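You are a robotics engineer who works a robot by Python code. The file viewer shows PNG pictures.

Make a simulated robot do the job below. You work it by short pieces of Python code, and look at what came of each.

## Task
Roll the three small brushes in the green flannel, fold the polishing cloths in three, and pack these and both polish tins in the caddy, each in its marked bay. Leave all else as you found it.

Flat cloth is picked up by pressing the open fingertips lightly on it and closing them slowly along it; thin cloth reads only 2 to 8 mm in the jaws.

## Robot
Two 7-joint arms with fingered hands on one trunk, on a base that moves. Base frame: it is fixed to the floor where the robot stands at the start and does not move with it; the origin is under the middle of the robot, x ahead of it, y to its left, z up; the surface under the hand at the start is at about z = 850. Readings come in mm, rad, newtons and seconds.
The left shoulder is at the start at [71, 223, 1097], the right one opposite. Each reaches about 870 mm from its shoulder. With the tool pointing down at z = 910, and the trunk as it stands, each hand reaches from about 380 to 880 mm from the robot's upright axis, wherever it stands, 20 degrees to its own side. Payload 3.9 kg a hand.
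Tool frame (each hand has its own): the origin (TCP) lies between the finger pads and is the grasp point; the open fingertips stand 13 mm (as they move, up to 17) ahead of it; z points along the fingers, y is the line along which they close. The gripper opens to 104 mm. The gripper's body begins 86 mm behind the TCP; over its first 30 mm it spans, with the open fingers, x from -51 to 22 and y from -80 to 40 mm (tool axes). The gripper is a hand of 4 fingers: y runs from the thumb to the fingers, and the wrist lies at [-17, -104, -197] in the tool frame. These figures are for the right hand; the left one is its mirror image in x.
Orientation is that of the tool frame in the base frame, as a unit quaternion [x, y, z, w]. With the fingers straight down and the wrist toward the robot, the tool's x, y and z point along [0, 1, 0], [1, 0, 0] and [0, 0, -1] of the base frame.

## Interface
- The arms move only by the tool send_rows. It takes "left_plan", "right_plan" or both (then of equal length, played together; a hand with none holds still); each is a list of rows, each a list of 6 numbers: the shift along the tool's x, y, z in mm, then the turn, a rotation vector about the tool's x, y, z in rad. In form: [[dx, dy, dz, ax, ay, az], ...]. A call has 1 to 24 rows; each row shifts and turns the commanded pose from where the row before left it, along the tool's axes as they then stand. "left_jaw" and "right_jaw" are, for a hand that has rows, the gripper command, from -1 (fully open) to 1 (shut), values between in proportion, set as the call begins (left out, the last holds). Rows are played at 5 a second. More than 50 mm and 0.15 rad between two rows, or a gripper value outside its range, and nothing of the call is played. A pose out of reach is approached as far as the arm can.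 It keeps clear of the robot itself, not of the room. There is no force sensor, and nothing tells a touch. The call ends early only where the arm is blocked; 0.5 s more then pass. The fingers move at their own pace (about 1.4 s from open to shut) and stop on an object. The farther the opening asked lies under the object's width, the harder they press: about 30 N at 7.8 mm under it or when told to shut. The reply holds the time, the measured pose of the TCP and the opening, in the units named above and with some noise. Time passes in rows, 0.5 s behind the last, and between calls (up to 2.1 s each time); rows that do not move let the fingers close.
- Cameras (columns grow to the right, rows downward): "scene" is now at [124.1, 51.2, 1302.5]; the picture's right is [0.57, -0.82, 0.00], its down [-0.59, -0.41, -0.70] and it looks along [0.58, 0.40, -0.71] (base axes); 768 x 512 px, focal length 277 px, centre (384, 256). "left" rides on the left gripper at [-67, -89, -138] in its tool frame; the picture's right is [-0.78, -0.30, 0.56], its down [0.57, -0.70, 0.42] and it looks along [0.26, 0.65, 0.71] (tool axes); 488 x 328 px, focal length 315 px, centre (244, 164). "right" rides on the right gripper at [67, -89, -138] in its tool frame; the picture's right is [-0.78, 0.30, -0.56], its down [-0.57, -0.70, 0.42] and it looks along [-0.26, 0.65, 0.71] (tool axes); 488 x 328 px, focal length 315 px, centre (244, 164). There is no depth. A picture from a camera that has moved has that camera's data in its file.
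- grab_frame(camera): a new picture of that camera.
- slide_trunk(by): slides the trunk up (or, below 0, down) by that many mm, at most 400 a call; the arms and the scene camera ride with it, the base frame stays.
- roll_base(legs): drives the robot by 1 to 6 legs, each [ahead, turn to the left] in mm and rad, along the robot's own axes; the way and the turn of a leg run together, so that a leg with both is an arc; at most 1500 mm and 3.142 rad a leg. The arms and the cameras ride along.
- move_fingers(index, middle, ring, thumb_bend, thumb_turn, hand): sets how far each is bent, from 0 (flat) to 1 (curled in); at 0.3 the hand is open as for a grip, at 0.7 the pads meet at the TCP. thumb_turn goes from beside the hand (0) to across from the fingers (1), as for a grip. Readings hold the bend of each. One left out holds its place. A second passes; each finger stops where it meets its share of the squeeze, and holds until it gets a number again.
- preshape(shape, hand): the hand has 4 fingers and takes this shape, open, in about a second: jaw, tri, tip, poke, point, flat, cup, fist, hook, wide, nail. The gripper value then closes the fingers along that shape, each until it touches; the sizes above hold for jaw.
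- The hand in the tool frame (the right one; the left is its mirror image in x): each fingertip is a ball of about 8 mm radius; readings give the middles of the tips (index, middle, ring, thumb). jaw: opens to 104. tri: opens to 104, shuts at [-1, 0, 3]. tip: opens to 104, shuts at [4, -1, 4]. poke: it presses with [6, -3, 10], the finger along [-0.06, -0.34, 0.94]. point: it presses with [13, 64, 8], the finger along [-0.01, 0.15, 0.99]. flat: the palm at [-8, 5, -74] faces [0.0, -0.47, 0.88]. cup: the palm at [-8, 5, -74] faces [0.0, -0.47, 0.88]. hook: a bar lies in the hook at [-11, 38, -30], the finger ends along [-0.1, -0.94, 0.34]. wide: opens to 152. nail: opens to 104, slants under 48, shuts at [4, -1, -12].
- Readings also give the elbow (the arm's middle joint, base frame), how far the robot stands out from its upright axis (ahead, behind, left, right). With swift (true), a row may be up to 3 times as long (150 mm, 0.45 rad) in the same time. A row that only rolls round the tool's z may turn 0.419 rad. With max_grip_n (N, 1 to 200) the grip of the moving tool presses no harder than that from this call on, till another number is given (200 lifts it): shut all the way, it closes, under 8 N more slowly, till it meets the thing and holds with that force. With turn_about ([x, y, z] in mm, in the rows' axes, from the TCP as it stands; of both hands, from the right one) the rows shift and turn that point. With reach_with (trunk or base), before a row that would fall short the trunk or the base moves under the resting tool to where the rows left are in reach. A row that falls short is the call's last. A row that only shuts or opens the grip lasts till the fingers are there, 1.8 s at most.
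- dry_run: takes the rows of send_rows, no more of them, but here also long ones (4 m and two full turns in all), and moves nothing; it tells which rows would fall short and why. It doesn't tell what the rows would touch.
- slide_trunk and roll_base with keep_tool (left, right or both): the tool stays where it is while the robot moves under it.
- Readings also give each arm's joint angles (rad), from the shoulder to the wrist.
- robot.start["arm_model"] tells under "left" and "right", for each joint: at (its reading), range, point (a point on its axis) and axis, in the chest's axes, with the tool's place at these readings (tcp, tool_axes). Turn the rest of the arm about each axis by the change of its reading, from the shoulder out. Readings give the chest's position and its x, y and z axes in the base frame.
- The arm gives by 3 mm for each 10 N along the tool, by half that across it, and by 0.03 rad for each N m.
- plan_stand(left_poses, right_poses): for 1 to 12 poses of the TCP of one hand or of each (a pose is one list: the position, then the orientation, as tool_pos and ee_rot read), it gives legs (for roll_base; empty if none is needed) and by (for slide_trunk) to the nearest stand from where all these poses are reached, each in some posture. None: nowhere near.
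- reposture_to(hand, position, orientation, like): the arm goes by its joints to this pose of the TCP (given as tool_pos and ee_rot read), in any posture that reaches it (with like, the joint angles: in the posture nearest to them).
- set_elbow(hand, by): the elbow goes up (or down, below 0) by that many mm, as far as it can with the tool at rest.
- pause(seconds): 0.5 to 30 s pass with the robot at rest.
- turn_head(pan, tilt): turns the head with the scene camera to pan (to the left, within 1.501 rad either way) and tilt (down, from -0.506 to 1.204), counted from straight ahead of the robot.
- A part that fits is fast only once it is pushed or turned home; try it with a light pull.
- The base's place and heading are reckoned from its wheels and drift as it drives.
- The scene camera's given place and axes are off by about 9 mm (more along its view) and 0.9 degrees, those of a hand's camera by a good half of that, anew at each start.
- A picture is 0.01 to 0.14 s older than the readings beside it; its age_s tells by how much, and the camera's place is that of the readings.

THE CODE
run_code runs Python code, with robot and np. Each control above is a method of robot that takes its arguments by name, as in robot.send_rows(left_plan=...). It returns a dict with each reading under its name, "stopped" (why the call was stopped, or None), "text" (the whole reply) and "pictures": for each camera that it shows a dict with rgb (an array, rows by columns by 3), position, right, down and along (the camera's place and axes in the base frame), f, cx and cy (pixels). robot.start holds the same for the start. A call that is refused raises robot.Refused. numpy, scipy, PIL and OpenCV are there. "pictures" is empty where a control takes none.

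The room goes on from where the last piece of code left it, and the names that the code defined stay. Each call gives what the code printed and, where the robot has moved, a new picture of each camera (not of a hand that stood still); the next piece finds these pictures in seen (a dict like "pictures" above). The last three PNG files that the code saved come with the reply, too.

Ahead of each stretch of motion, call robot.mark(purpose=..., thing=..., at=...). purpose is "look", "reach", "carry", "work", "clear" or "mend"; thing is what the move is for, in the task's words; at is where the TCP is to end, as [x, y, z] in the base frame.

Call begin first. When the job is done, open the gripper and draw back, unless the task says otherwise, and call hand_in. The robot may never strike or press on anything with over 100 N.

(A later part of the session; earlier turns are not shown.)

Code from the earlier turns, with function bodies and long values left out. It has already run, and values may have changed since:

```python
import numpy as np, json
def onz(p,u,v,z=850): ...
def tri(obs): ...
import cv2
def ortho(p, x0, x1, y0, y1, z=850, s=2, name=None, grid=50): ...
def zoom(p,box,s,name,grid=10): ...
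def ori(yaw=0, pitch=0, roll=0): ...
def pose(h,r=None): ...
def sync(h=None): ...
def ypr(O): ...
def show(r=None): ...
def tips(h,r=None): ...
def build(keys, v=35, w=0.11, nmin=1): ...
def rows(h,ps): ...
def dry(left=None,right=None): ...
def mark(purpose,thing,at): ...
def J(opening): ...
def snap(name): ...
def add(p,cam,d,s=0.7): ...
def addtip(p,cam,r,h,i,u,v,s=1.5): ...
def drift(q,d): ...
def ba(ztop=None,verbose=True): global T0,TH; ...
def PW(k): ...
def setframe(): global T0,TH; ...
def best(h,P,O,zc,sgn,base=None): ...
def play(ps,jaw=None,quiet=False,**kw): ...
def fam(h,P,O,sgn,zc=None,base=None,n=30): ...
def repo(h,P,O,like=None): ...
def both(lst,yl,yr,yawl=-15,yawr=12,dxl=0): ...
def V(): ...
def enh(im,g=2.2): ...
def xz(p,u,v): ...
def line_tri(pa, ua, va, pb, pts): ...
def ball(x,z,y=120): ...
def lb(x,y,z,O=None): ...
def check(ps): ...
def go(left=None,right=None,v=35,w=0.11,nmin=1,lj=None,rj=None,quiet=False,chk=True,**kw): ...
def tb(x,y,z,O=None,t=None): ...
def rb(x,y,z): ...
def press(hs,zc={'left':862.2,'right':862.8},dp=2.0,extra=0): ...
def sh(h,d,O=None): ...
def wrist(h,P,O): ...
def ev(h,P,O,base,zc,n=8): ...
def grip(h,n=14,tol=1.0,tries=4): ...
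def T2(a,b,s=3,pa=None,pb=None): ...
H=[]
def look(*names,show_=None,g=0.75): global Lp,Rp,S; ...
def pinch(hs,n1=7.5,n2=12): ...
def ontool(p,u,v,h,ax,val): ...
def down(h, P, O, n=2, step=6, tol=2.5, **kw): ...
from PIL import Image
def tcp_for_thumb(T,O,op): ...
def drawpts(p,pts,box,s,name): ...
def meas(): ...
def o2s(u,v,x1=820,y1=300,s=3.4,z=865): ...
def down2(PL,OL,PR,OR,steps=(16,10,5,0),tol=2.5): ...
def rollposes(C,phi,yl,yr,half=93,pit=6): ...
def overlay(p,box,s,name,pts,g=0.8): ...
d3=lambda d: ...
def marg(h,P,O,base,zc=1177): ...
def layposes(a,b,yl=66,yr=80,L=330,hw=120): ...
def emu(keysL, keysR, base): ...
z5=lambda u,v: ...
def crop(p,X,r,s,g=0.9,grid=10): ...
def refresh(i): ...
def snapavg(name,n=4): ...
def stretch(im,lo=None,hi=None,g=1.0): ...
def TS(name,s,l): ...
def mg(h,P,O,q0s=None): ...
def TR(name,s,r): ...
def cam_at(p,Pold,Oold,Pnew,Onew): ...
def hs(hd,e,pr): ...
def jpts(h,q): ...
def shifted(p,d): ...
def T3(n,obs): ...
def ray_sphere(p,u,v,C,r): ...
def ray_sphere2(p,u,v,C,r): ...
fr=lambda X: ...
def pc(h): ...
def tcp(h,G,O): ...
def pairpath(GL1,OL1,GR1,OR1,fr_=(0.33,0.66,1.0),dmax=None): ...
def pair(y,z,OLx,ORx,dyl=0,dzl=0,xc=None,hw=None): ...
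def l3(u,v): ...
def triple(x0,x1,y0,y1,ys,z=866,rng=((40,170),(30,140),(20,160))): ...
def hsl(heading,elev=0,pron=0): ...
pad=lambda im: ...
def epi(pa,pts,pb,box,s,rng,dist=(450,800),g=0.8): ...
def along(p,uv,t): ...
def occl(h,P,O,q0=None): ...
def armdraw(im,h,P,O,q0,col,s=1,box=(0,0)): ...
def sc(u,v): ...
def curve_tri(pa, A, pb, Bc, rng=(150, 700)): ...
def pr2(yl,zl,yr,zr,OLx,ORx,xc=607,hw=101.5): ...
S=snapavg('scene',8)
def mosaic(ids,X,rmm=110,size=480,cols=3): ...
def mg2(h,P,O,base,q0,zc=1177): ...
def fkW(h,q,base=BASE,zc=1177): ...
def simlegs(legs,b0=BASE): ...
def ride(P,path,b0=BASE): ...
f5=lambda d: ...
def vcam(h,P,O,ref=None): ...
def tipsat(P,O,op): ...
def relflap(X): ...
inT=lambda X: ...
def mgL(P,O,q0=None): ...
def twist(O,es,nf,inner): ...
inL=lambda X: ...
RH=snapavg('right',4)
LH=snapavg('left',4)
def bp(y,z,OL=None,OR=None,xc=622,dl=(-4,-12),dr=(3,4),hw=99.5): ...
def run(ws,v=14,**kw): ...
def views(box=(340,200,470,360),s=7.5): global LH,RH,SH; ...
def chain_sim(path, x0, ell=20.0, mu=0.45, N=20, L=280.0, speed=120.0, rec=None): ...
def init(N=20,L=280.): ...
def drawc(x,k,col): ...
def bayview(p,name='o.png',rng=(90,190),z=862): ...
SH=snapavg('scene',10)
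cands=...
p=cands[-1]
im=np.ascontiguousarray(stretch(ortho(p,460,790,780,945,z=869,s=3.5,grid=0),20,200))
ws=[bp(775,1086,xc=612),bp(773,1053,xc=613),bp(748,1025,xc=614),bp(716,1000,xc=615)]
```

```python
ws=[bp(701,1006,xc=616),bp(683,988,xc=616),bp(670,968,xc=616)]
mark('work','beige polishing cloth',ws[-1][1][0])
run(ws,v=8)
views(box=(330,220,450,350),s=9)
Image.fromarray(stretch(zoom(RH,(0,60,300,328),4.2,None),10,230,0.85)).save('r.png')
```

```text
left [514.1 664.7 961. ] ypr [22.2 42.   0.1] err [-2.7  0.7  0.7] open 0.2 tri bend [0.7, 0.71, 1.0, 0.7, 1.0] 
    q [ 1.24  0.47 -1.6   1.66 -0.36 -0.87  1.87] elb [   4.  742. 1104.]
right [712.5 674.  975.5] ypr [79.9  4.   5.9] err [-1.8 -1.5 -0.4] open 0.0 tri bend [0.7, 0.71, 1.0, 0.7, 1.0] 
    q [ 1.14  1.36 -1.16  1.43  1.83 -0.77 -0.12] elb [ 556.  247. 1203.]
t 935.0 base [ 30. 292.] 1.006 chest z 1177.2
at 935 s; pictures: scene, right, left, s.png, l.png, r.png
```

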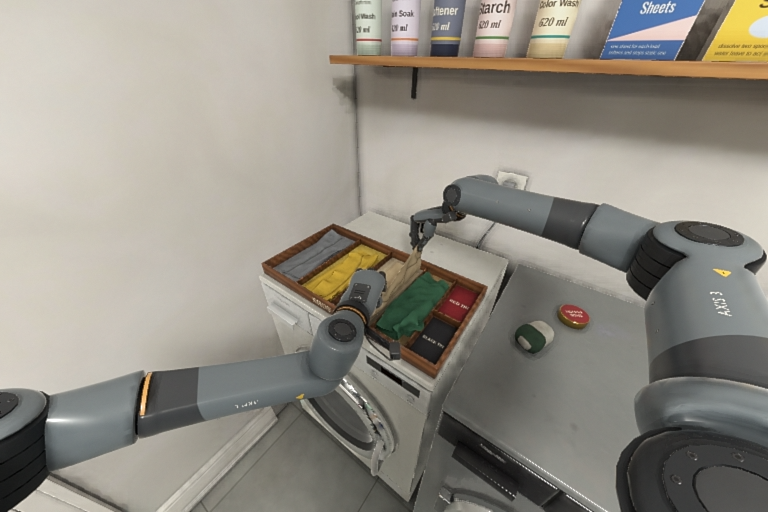

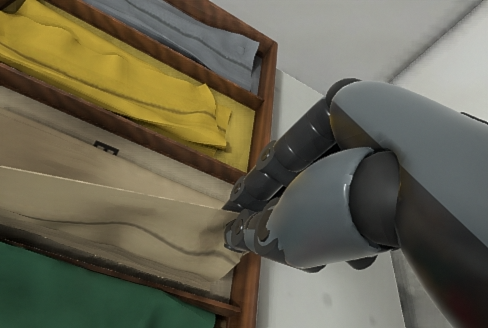

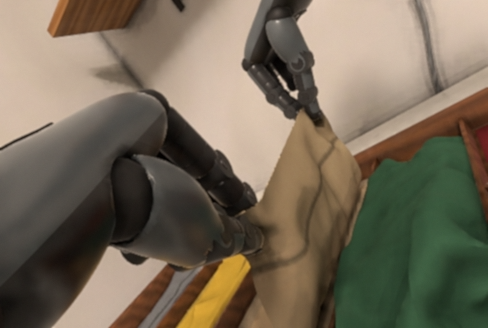

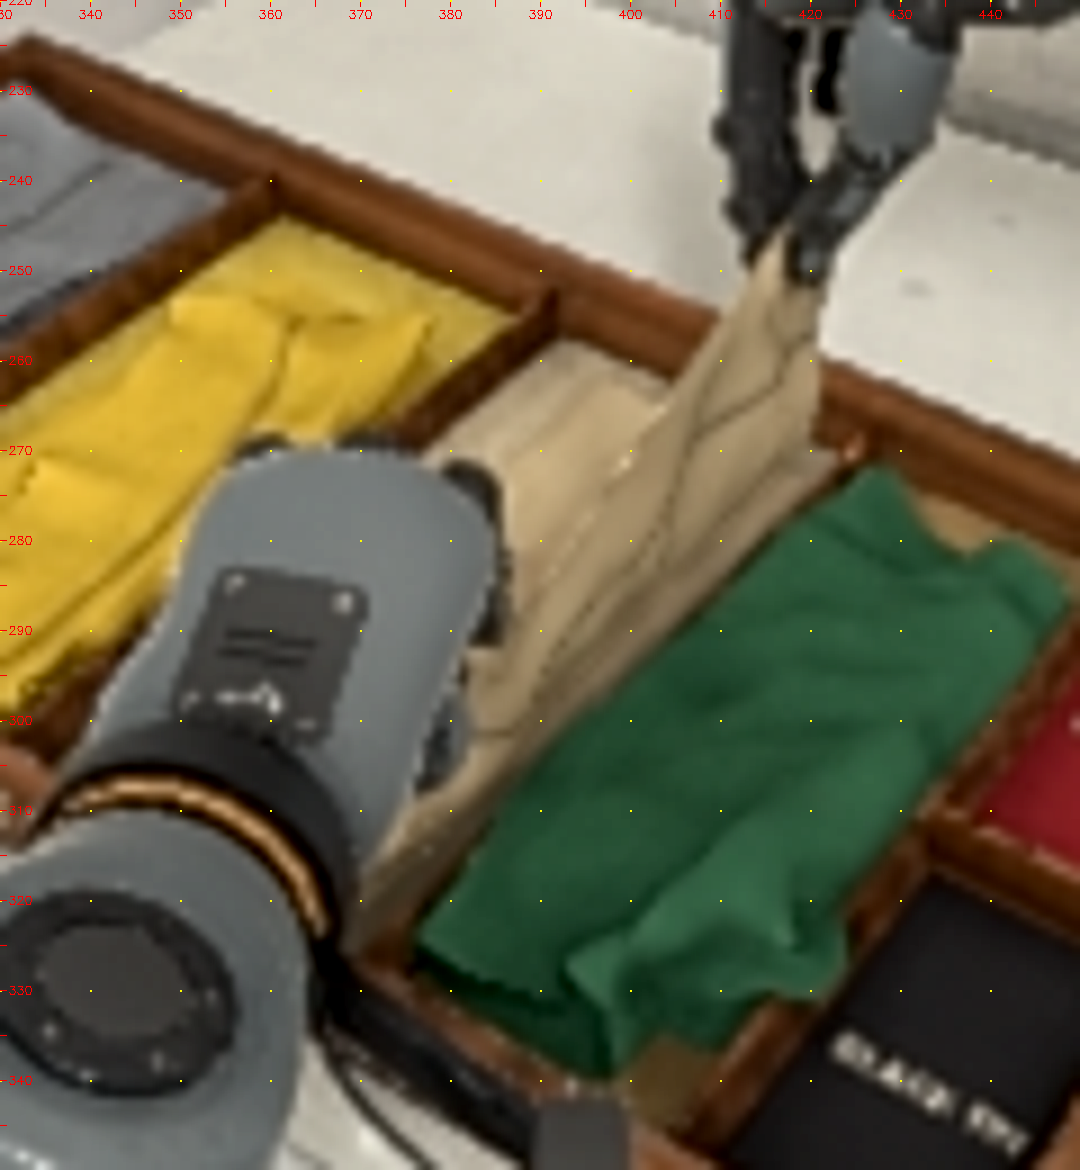

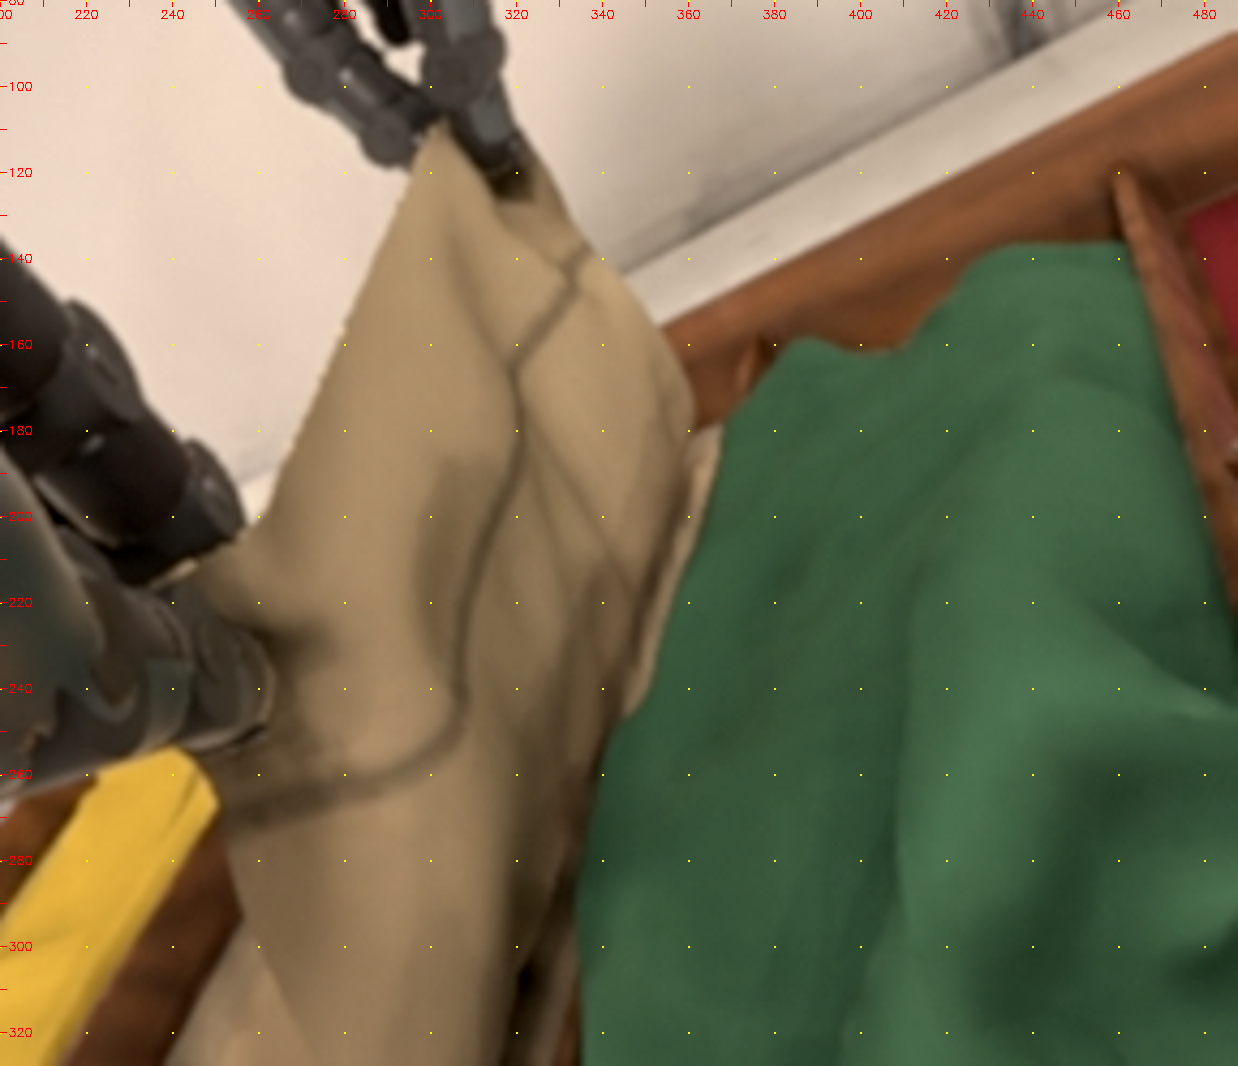

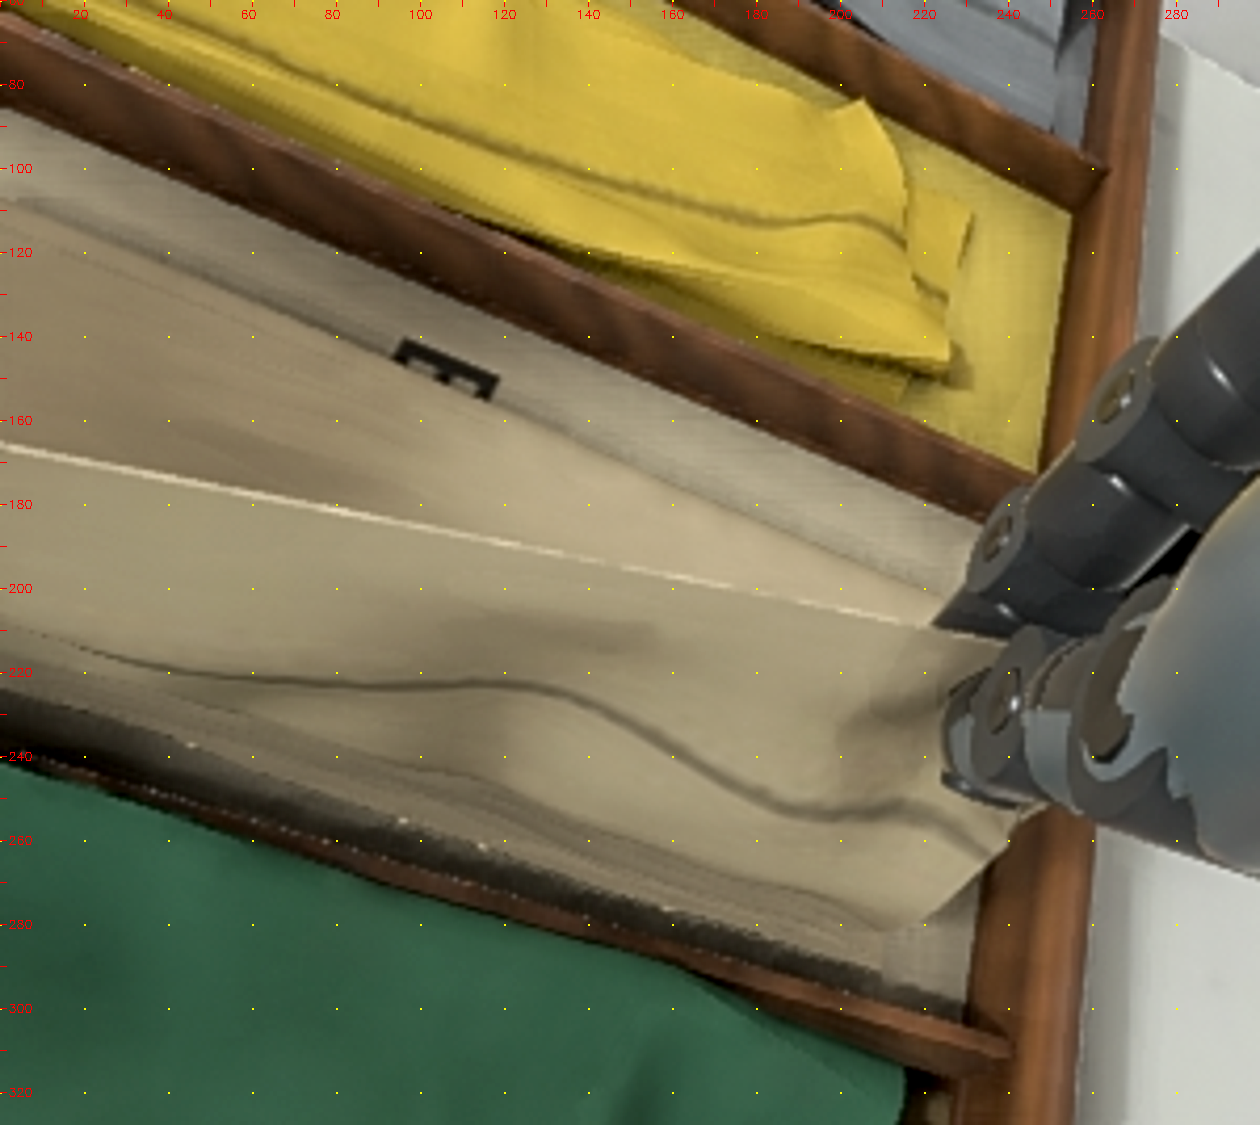

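```python
for uv in ((10,108),(50,125),(100,147),(160,174),(220,200)): print('fold',onz(RH,*uv,872).round(),onz(RH,*uv,880).round())
for uv in ((45,237),(96,255),(158,276),(210,291)): print('edge',onz(RH,*uv,862).round())
for uv in ((0,212),(50,229),(110,245),(150,264),(210,281)): print('belly',onz(RH,*uv,880).round(),onz(RH,*uv,900).round())
for uv in ((399,261),(392,268),(384,277)): print('foldS',onz(SH,*uv,872).round())
print(tri([(RH,100,147),(SH,378,280)]))
```

```text
fold [545. 764. 872.] [548. 759. 880.]
fold [575. 764. 872.] [577. 758. 880.]
fold [616. 762. 872.] [617. 756. 880.]
fold [671. 759. 872.] [670. 753. 880.]
fold [733. 757. 872.] [730. 751. 880.]
edge [612. 679. 862.]
edge [648. 677. 862.]
edge [697. 675. 862.]
edge [743. 675. 862.]
belly [584. 680. 880.] [589. 672. 900.]
belly [615. 679. 880.] [617. 671. 900.]
belly [654. 680. 880.] [653. 673. 900.]
belly [685. 676. 880.] [681. 668. 900.]
belly [734. 676. 880.] [726. 669. 900.]
foldS [747. 756. 872.]
foldS [704. 754. 872.]
foldS [654. 749. 872.]
(array([618.31626789, 746.60137365, 888.78560563]), [array([-1.5,  3. ]), array([-0.6, -0.7])])
at 935 s; pictures: none, as the robot has not moved
```

```python
def bq(yl,zl,yr,zr,OL,OR,xc=617,hw=99.5): return (tcp('left',(xc-hw,yl,zl),OL),OL),(tcp('right',(xc+hw,yr,zr),OR),OR)
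ws=[bq(683,936,690,950,ori(29,37),ori(80,3,5)),bq(708,913,719,924,ori(40,27),ori(80,1,3),xc=618),bq(727,899,741,903,ori(48,18),ori(80,-2,2),xc=619)]
mark('work','beige polishing cloth',ws[-1][1][0])
run(ws,v=8,w=0.07)
views(box=(330,220,450,350),s=9)
Image.fromarray(stretch(zoom(RH,(0,60,300,328),4.2,None),10,230,0.85)).save('r.png')
```

```text
left [519.8 727.7 904.5] ypr [48.2 17.9  0.5] err [-2.   1.   1.4] open 0.2 tri bend [0.69, 0.71, 1.0, 0.7, 1.0] 
    q [ 1.31  0.24 -1.52  1.4   0.33 -1.18  1.64] elb [  68.  706. 1112.]
right [715.7 743.5 906.4] ypr [79.8 -2.1  2.2] err [-1.4 -0.4 -0.1] open 0.0 tri bend [0.7, 0.71, 1.0, 0.7, 1.0] 
    q [ 1.21  0.97 -1.23  1.02  1.7  -0.83 -0.17] elb [ 536.  347. 1163.]
t 938.4 base [ 30. 292.] 1.006 chest z 1177.4
at 938 s; pictures: scene, right, left, s.png, l.png, r.png
```

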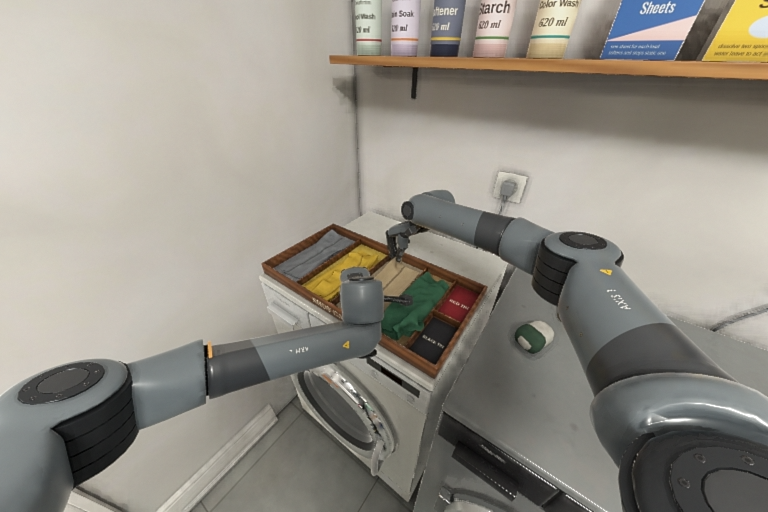

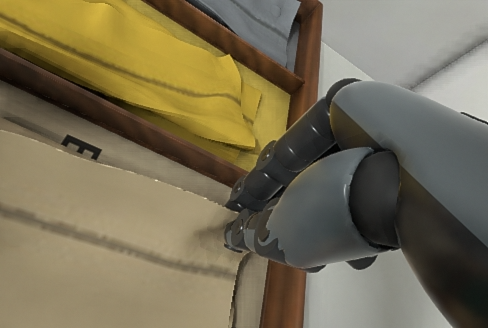

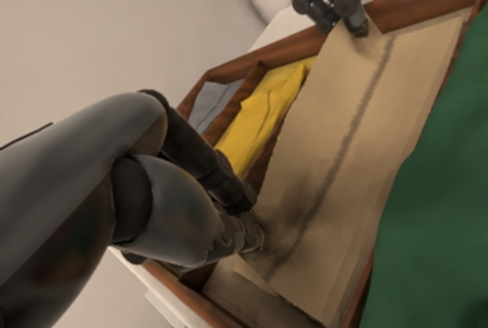

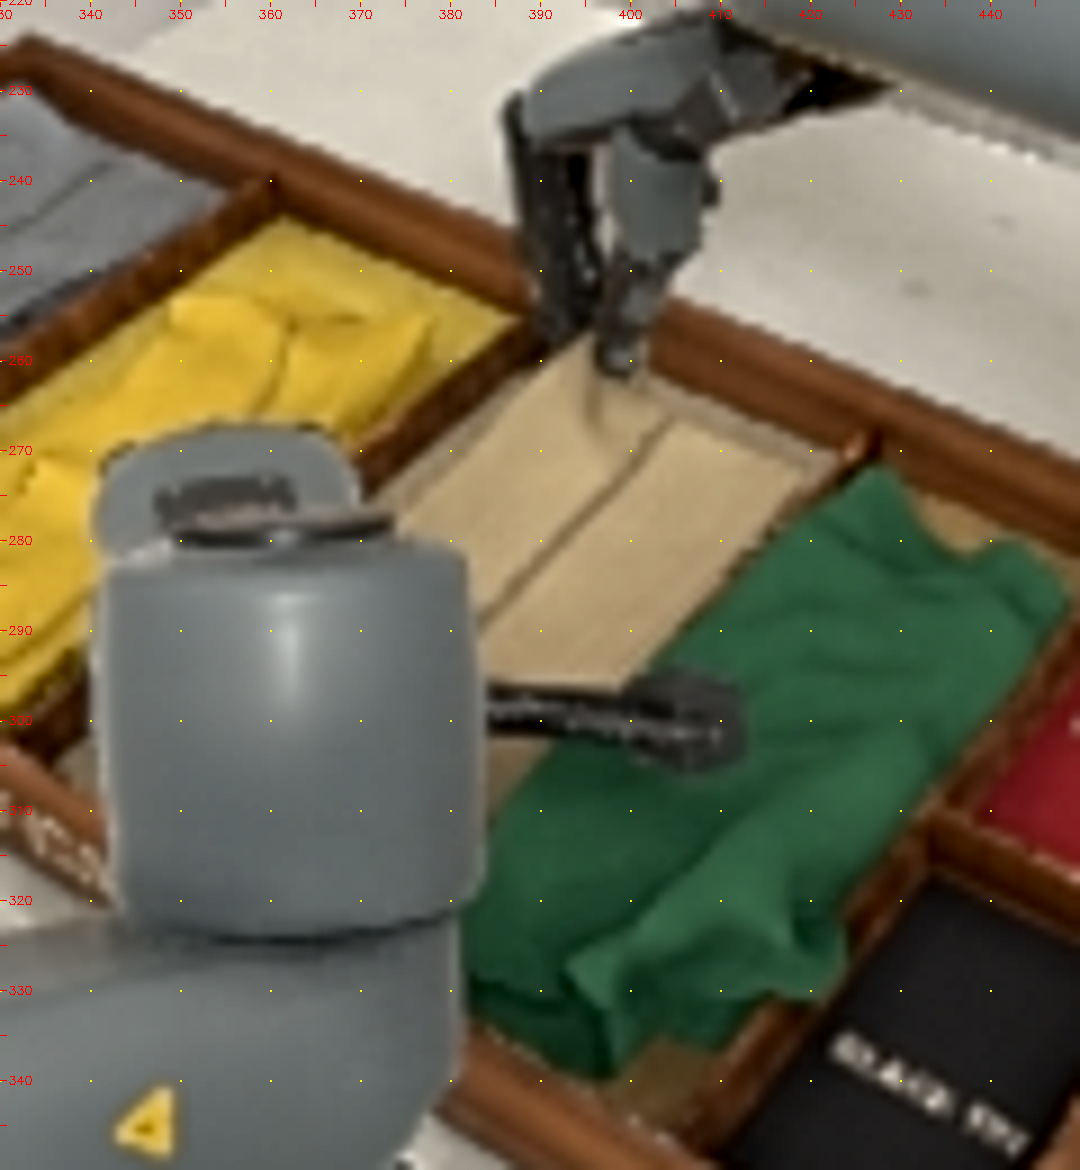

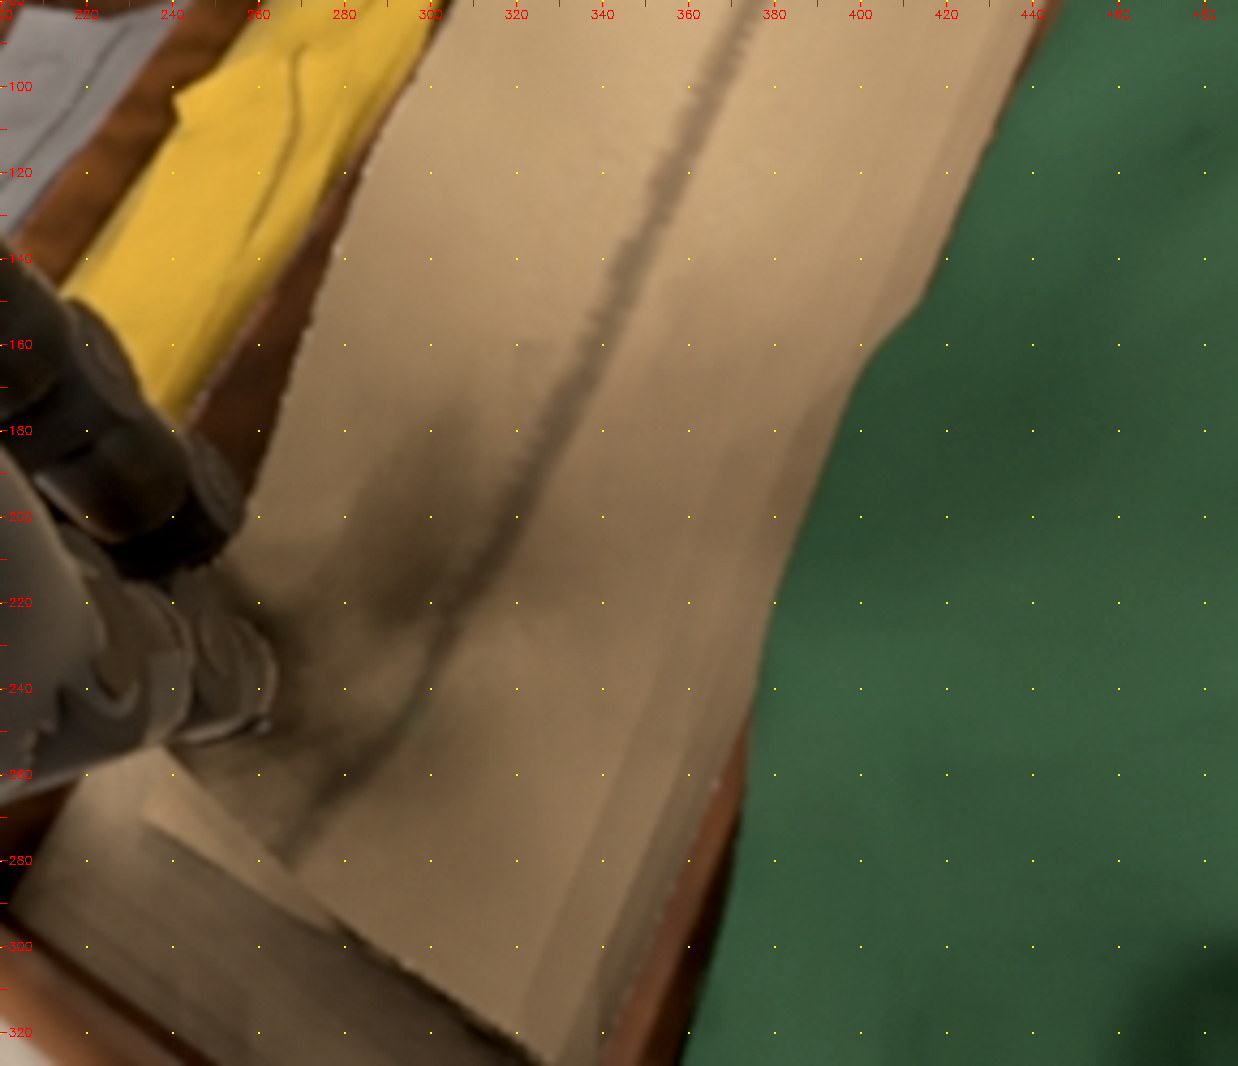

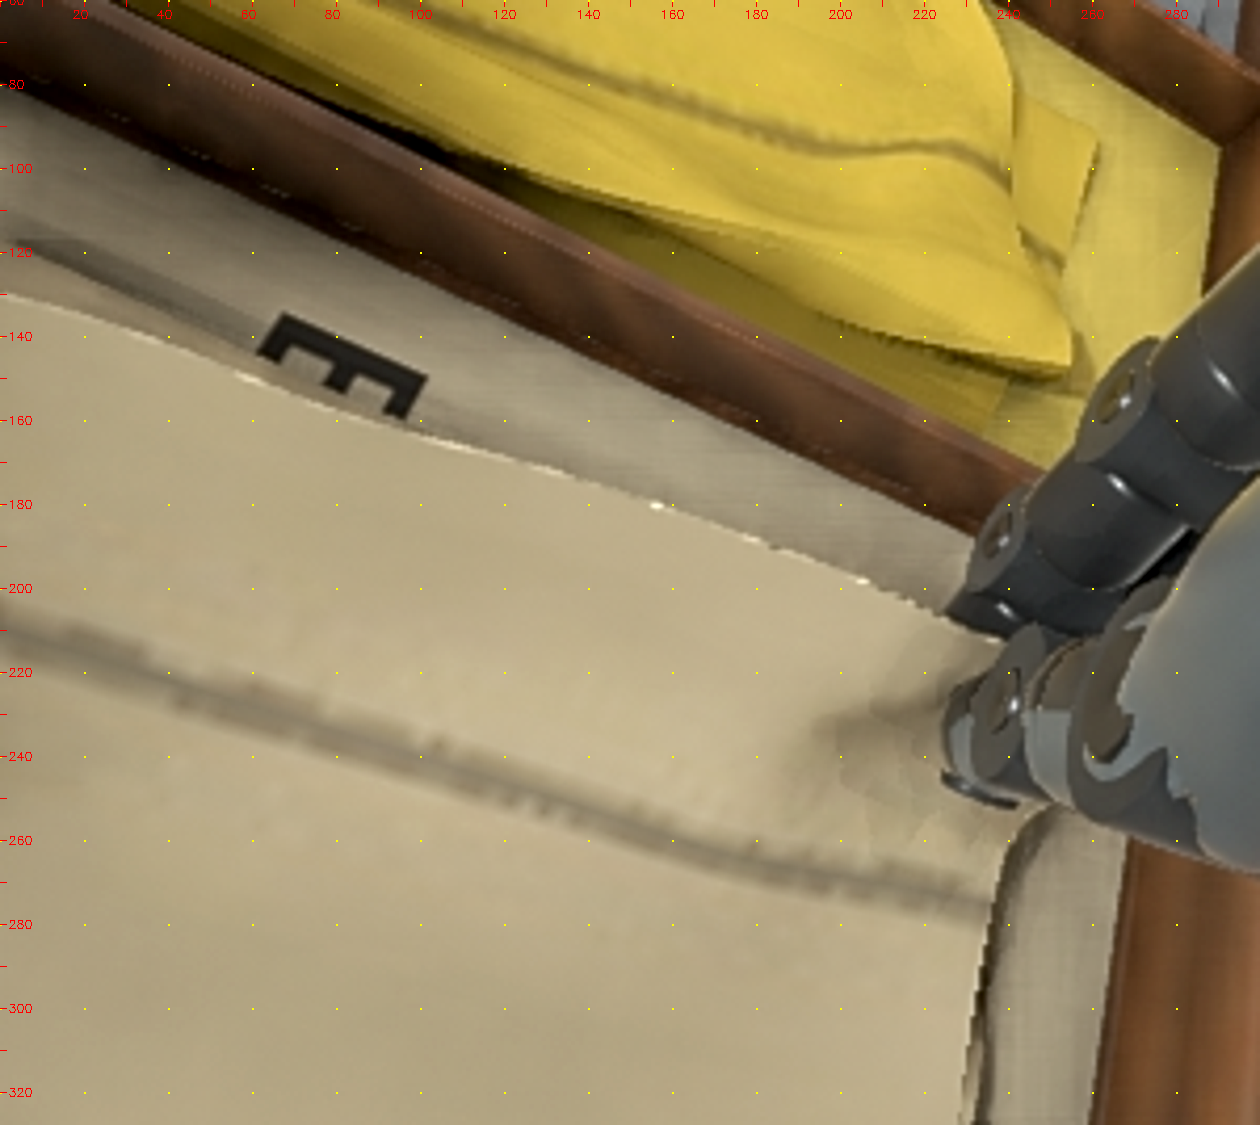

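```python
Image.fromarray(stretch(zoom(LH,(200,0,488,328),3.6,None),10,210,0.85)).save('l.png')
St=curve_tri(RH,[(5,210),(60,228),(120,248),(180,266),(233,276)],LH,[(390,39),(374,82),(357,120),(340,160),(322,193),(304,224),(290,250),(266,281)],rng=(130,330))
Ed=curve_tri(RH,[(5,130),(60,150),(110,166),(156,180),(205,198)],LH,[(340,20),(322,47),(303,82),(285,120),(272,155),(258,198)],rng=(130,330))
for uv in ((10,118),(40,132),(62,144)): print('fold1',onz(RH,*uv,872).round())
for uv in ((235,271),(260,286),(280,297),(326,327),(333,327),(345,290)): print('L',uv,onz(LH,*uv,872).round(),onz(LH,*uv,864).round())
```

```text
(5, 210) [604.7 721.3 866.5] 0.2
(60, 228) [630.  720.6 869.6] 0.1
(120, 248) [660.2 719.9 872.1] 0.4
(180, 266) [693.1 719.9 876.1] 0.5
(233, 276) [728.7 725.4 871.8] 3.7
(5, 130) [597.9 737.7 912.7] 0.3
(60, 150) [618.3 737.5 915.4] 0.3
(110, 166) [638.  739.2 916.3] 0.2
(156, 180) [658.2 741.9 915.8] 0.1
(205, 198) [683.5 743.9 914.9] 0.4
fold1 [584. 764. 872.]
fold1 [599. 764. 872.]
fold1 [611. 762. 872.]
L (235, 271) [499. 753. 872.] [500. 763. 864.]
L (260, 286) [498. 726. 872.] [498. 735. 864.]
L (280, 297) [497. 709. 872.] [498. 716. 864.]
L (326, 327) [495. 676. 872.] [496. 681. 864.]
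L (333, 327) [496. 673. 872.] [497. 678. 864.]
L (345, 290) [514. 675. 872.] [516. 680. 864.]
at 938 s; pictures: l.png
```

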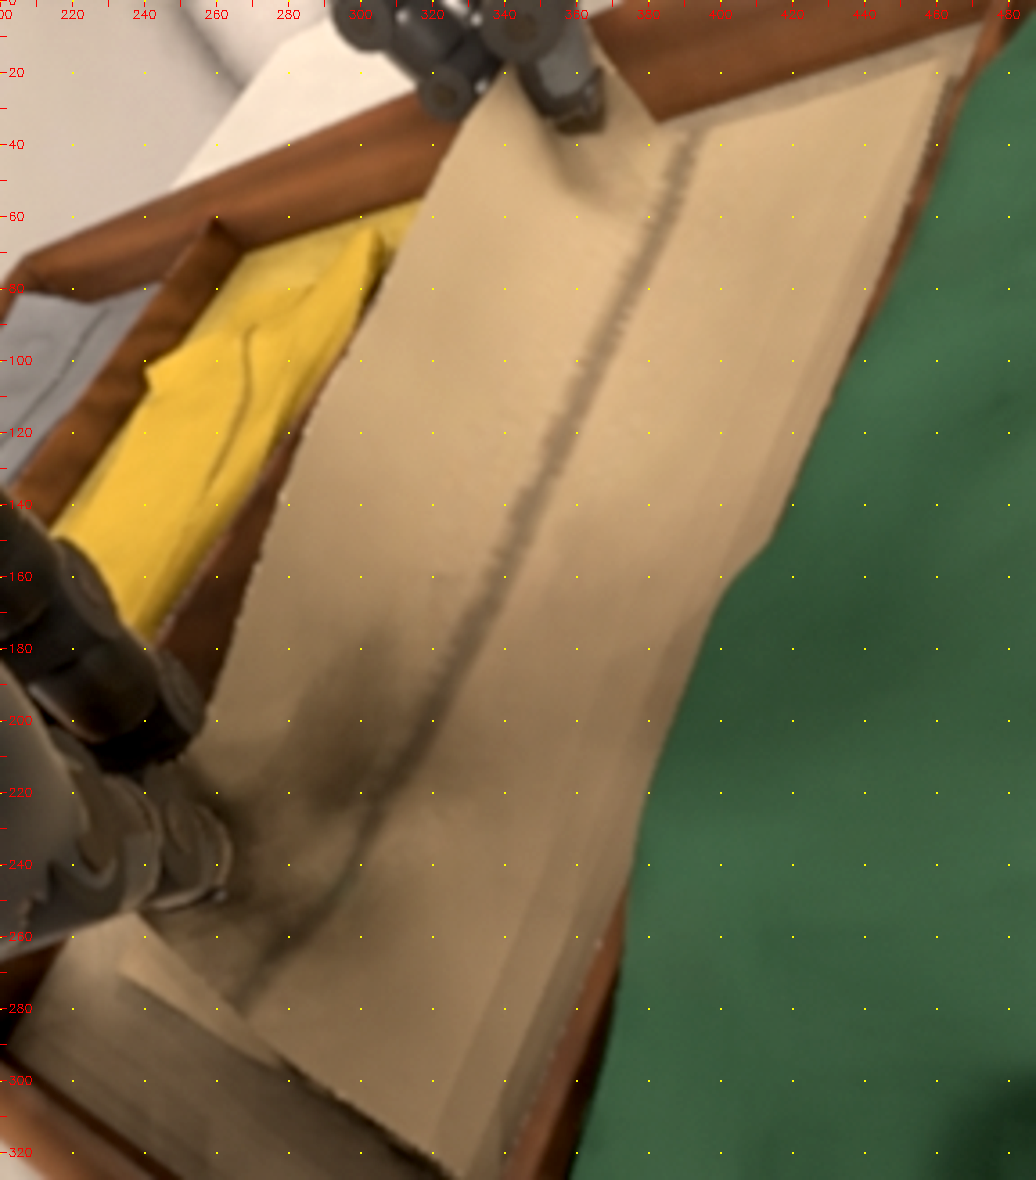

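```python
OLe=ori(52,12); ORe=ori(80,-6,0)
w=bq(736,887,750,888,OLe,ORe,xc=619,hw=99.5)
mark('work','beige polishing cloth',w[1][0])
run([w],v=7,w=0.06,quiet=True)
mark('clear','beige polishing cloth',w[1][0]+[0,18,6])
go(left=[(w[0][0]+OLe.apply([0,27,0])+[0,0,2],OLe)],right=[(w[1][0]+ORe.apply([0,17,0])+[0,0,6],ORe)],lj=J(66),rj=J(50),nmin=4)
look('scene','left','right')
Image.fromarray(stretch(zoom(S,(330,220,450,350),9,None,grid=5),20,215,0.9)).save('s.png')
```

```text
left [537.3 758.2 899.2] ypr [52.  12.4  0.2] err [-1.1  1.3  0.6] open 67.0 tri bend [0.44, 0.44, 0.95, 0.45, 0.99] 
    q [ 1.34  0.15 -1.47  1.18  0.49 -1.13  1.53] elb [  87.  687. 1111.]
right [719.3 769.2 894.7] ypr [79.7 -6.2  0.1] err [-0.6 -0.6 -0.7] open 49.6 tri bend [0.5, 0.51, 0.95, 0.51, 1.0] 
    q [ 1.28  0.73 -1.23  0.65  1.69 -0.92 -0.29] elb [ 503.  412. 1152.]
t 941.1 base [ 30. 292.] 1.006 chest z 1177.4
at 941 s; pictures: scene, right, left, l.png, r.png, s.png
```

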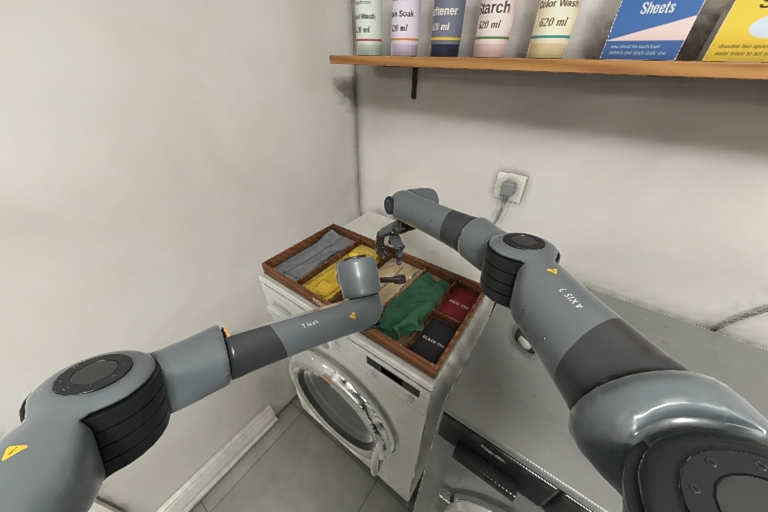

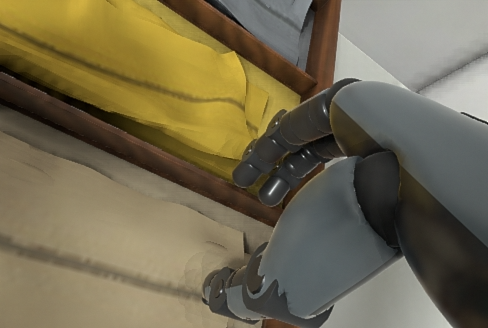

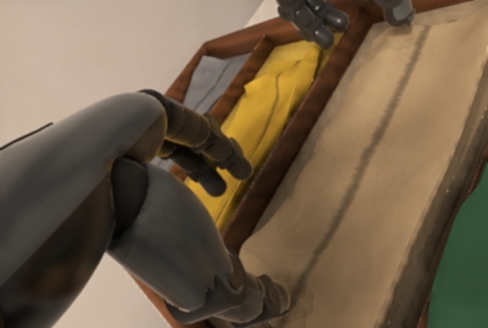

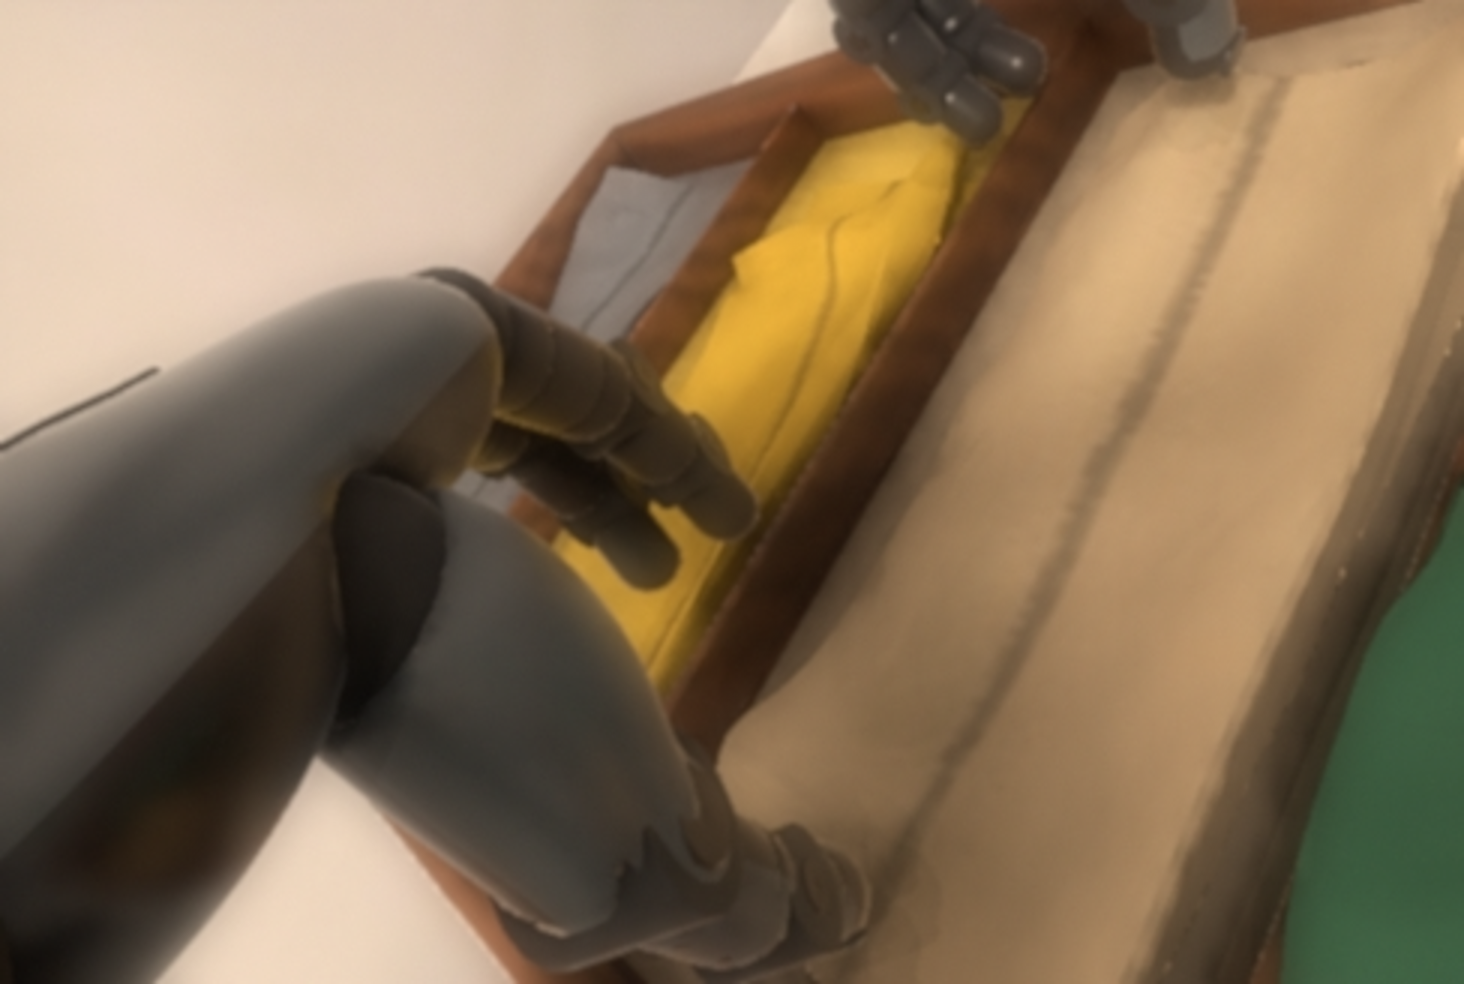

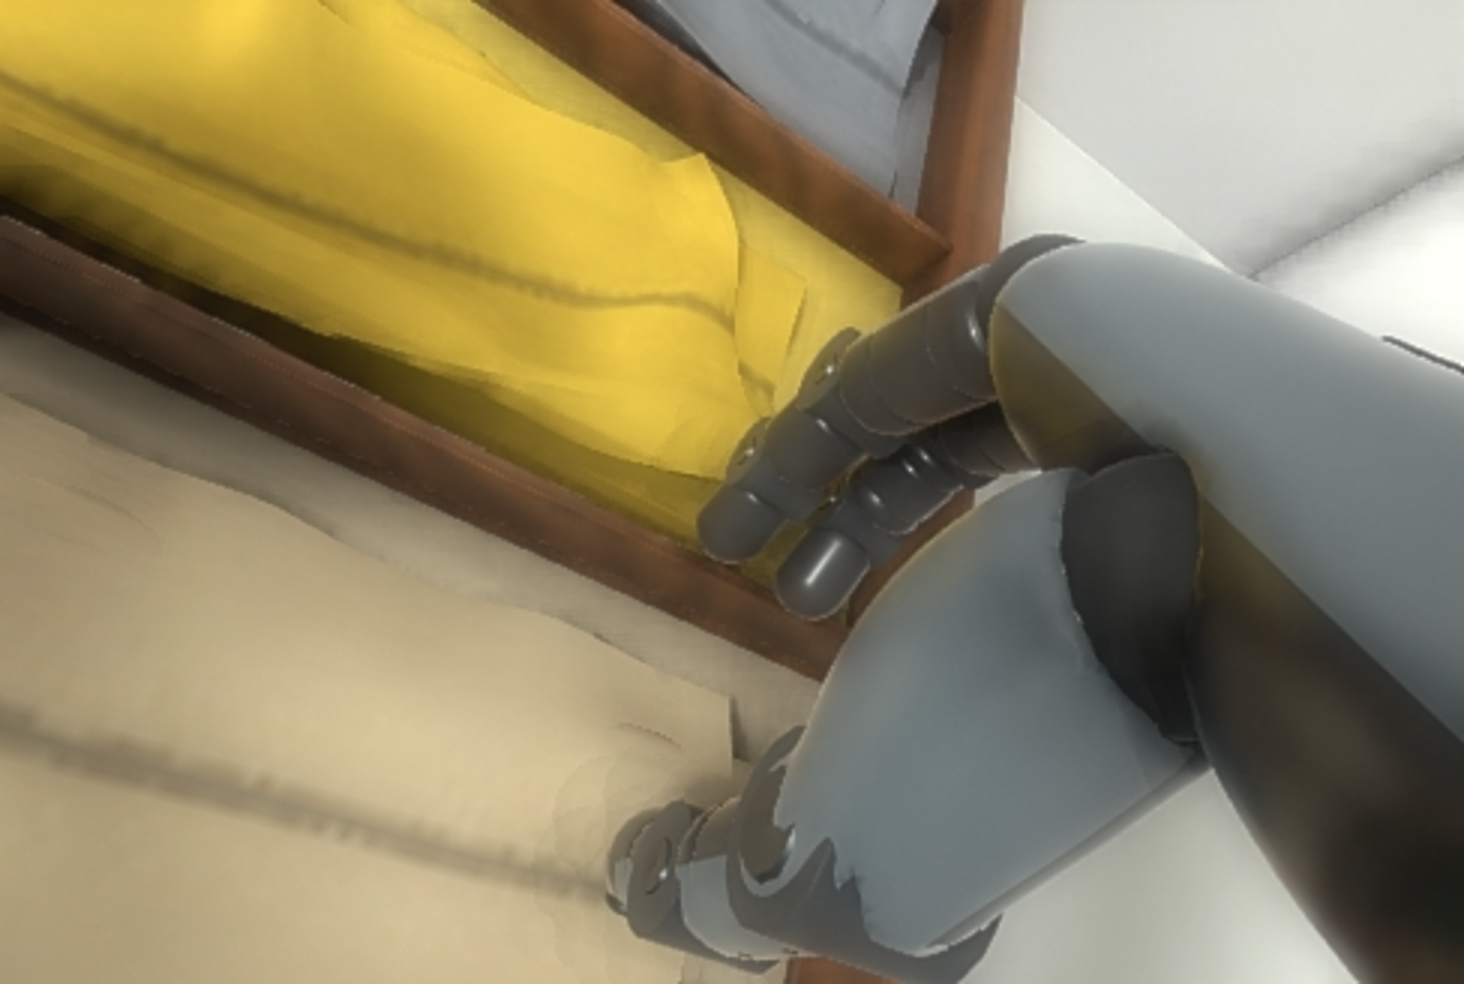

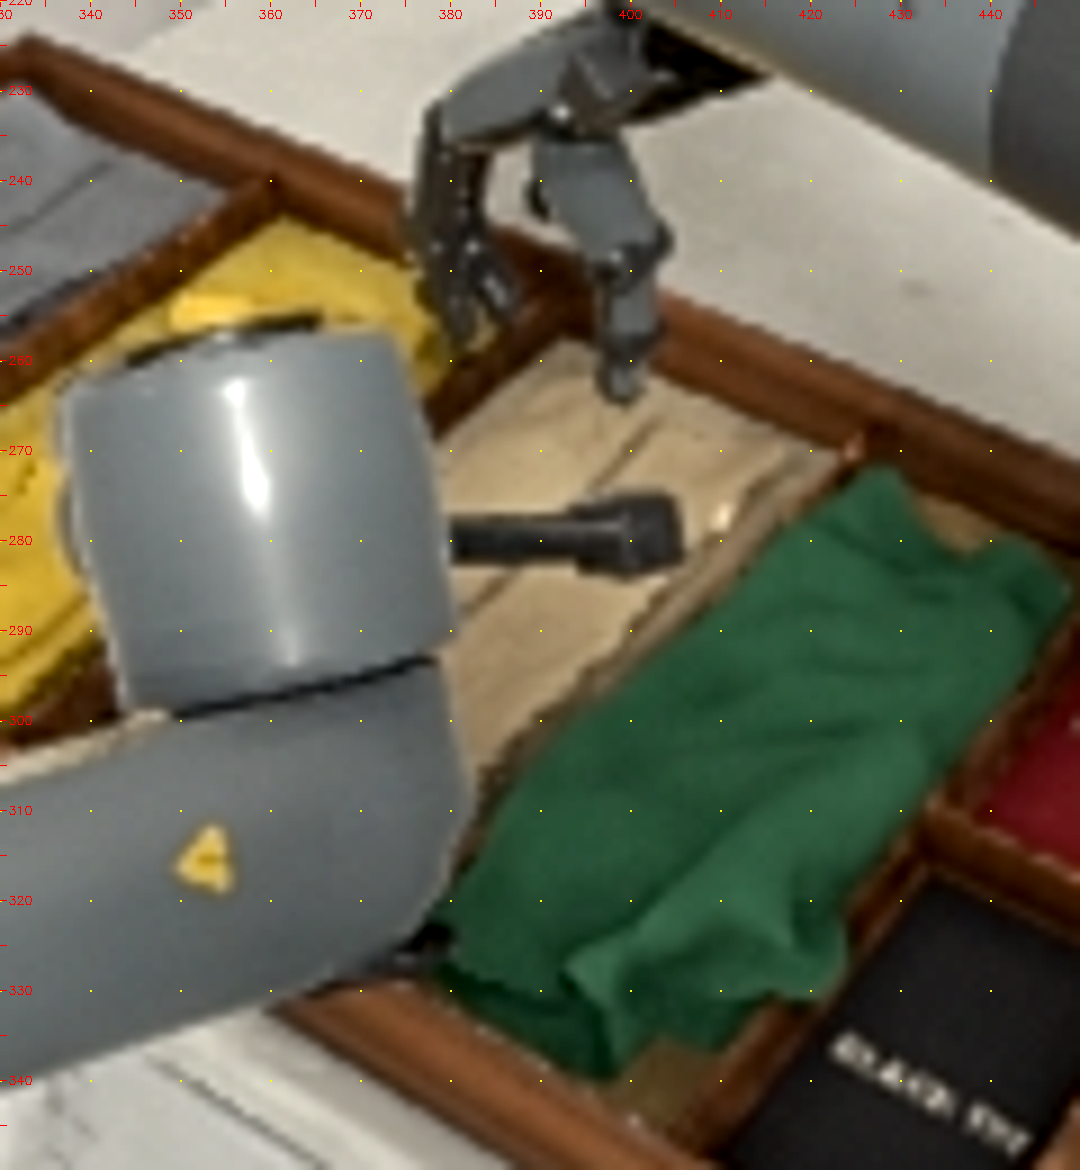

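```python
show()
print(tips('left').round(0)); print(tips('right').round(0))
views()
```

```text
left [537.3 758.2 899.2] ypr [52.  12.4  0.2] err [-1.1  1.3  0.6] open 67.0 tri bend [0.44, 0.44, 0.95, 0.45, 0.99] 
    q [ 1.34  0.15 -1.47  1.18  0.49 -1.13  1.53] elb [  87.  687. 1111.]
right [719.3 769.2 894.7] ypr [79.7 -6.2  0.1] err [-0.6 -0.6 -0.7] open 49.6 tri bend [0.5, 0.51, 0.95, 0.51, 1.0] 
    q [ 1.28  0.73 -1.23  0.65  1.69 -0.92 -0.29] elb [ 503.  412. 1152.]
t 941.1 base [ 30. 292.] 1.006 chest z 1177.4
[[570. 784. 903.]
 [554. 797. 904.]
 [503. 762. 950.]
 [513. 726. 887.]]
[[715. 803. 887.]
 [736. 799. 887.]
 [749. 763. 949.]
 [713. 736. 896.]]
at 941 s; pictures: s.png, r.png, l.png
```

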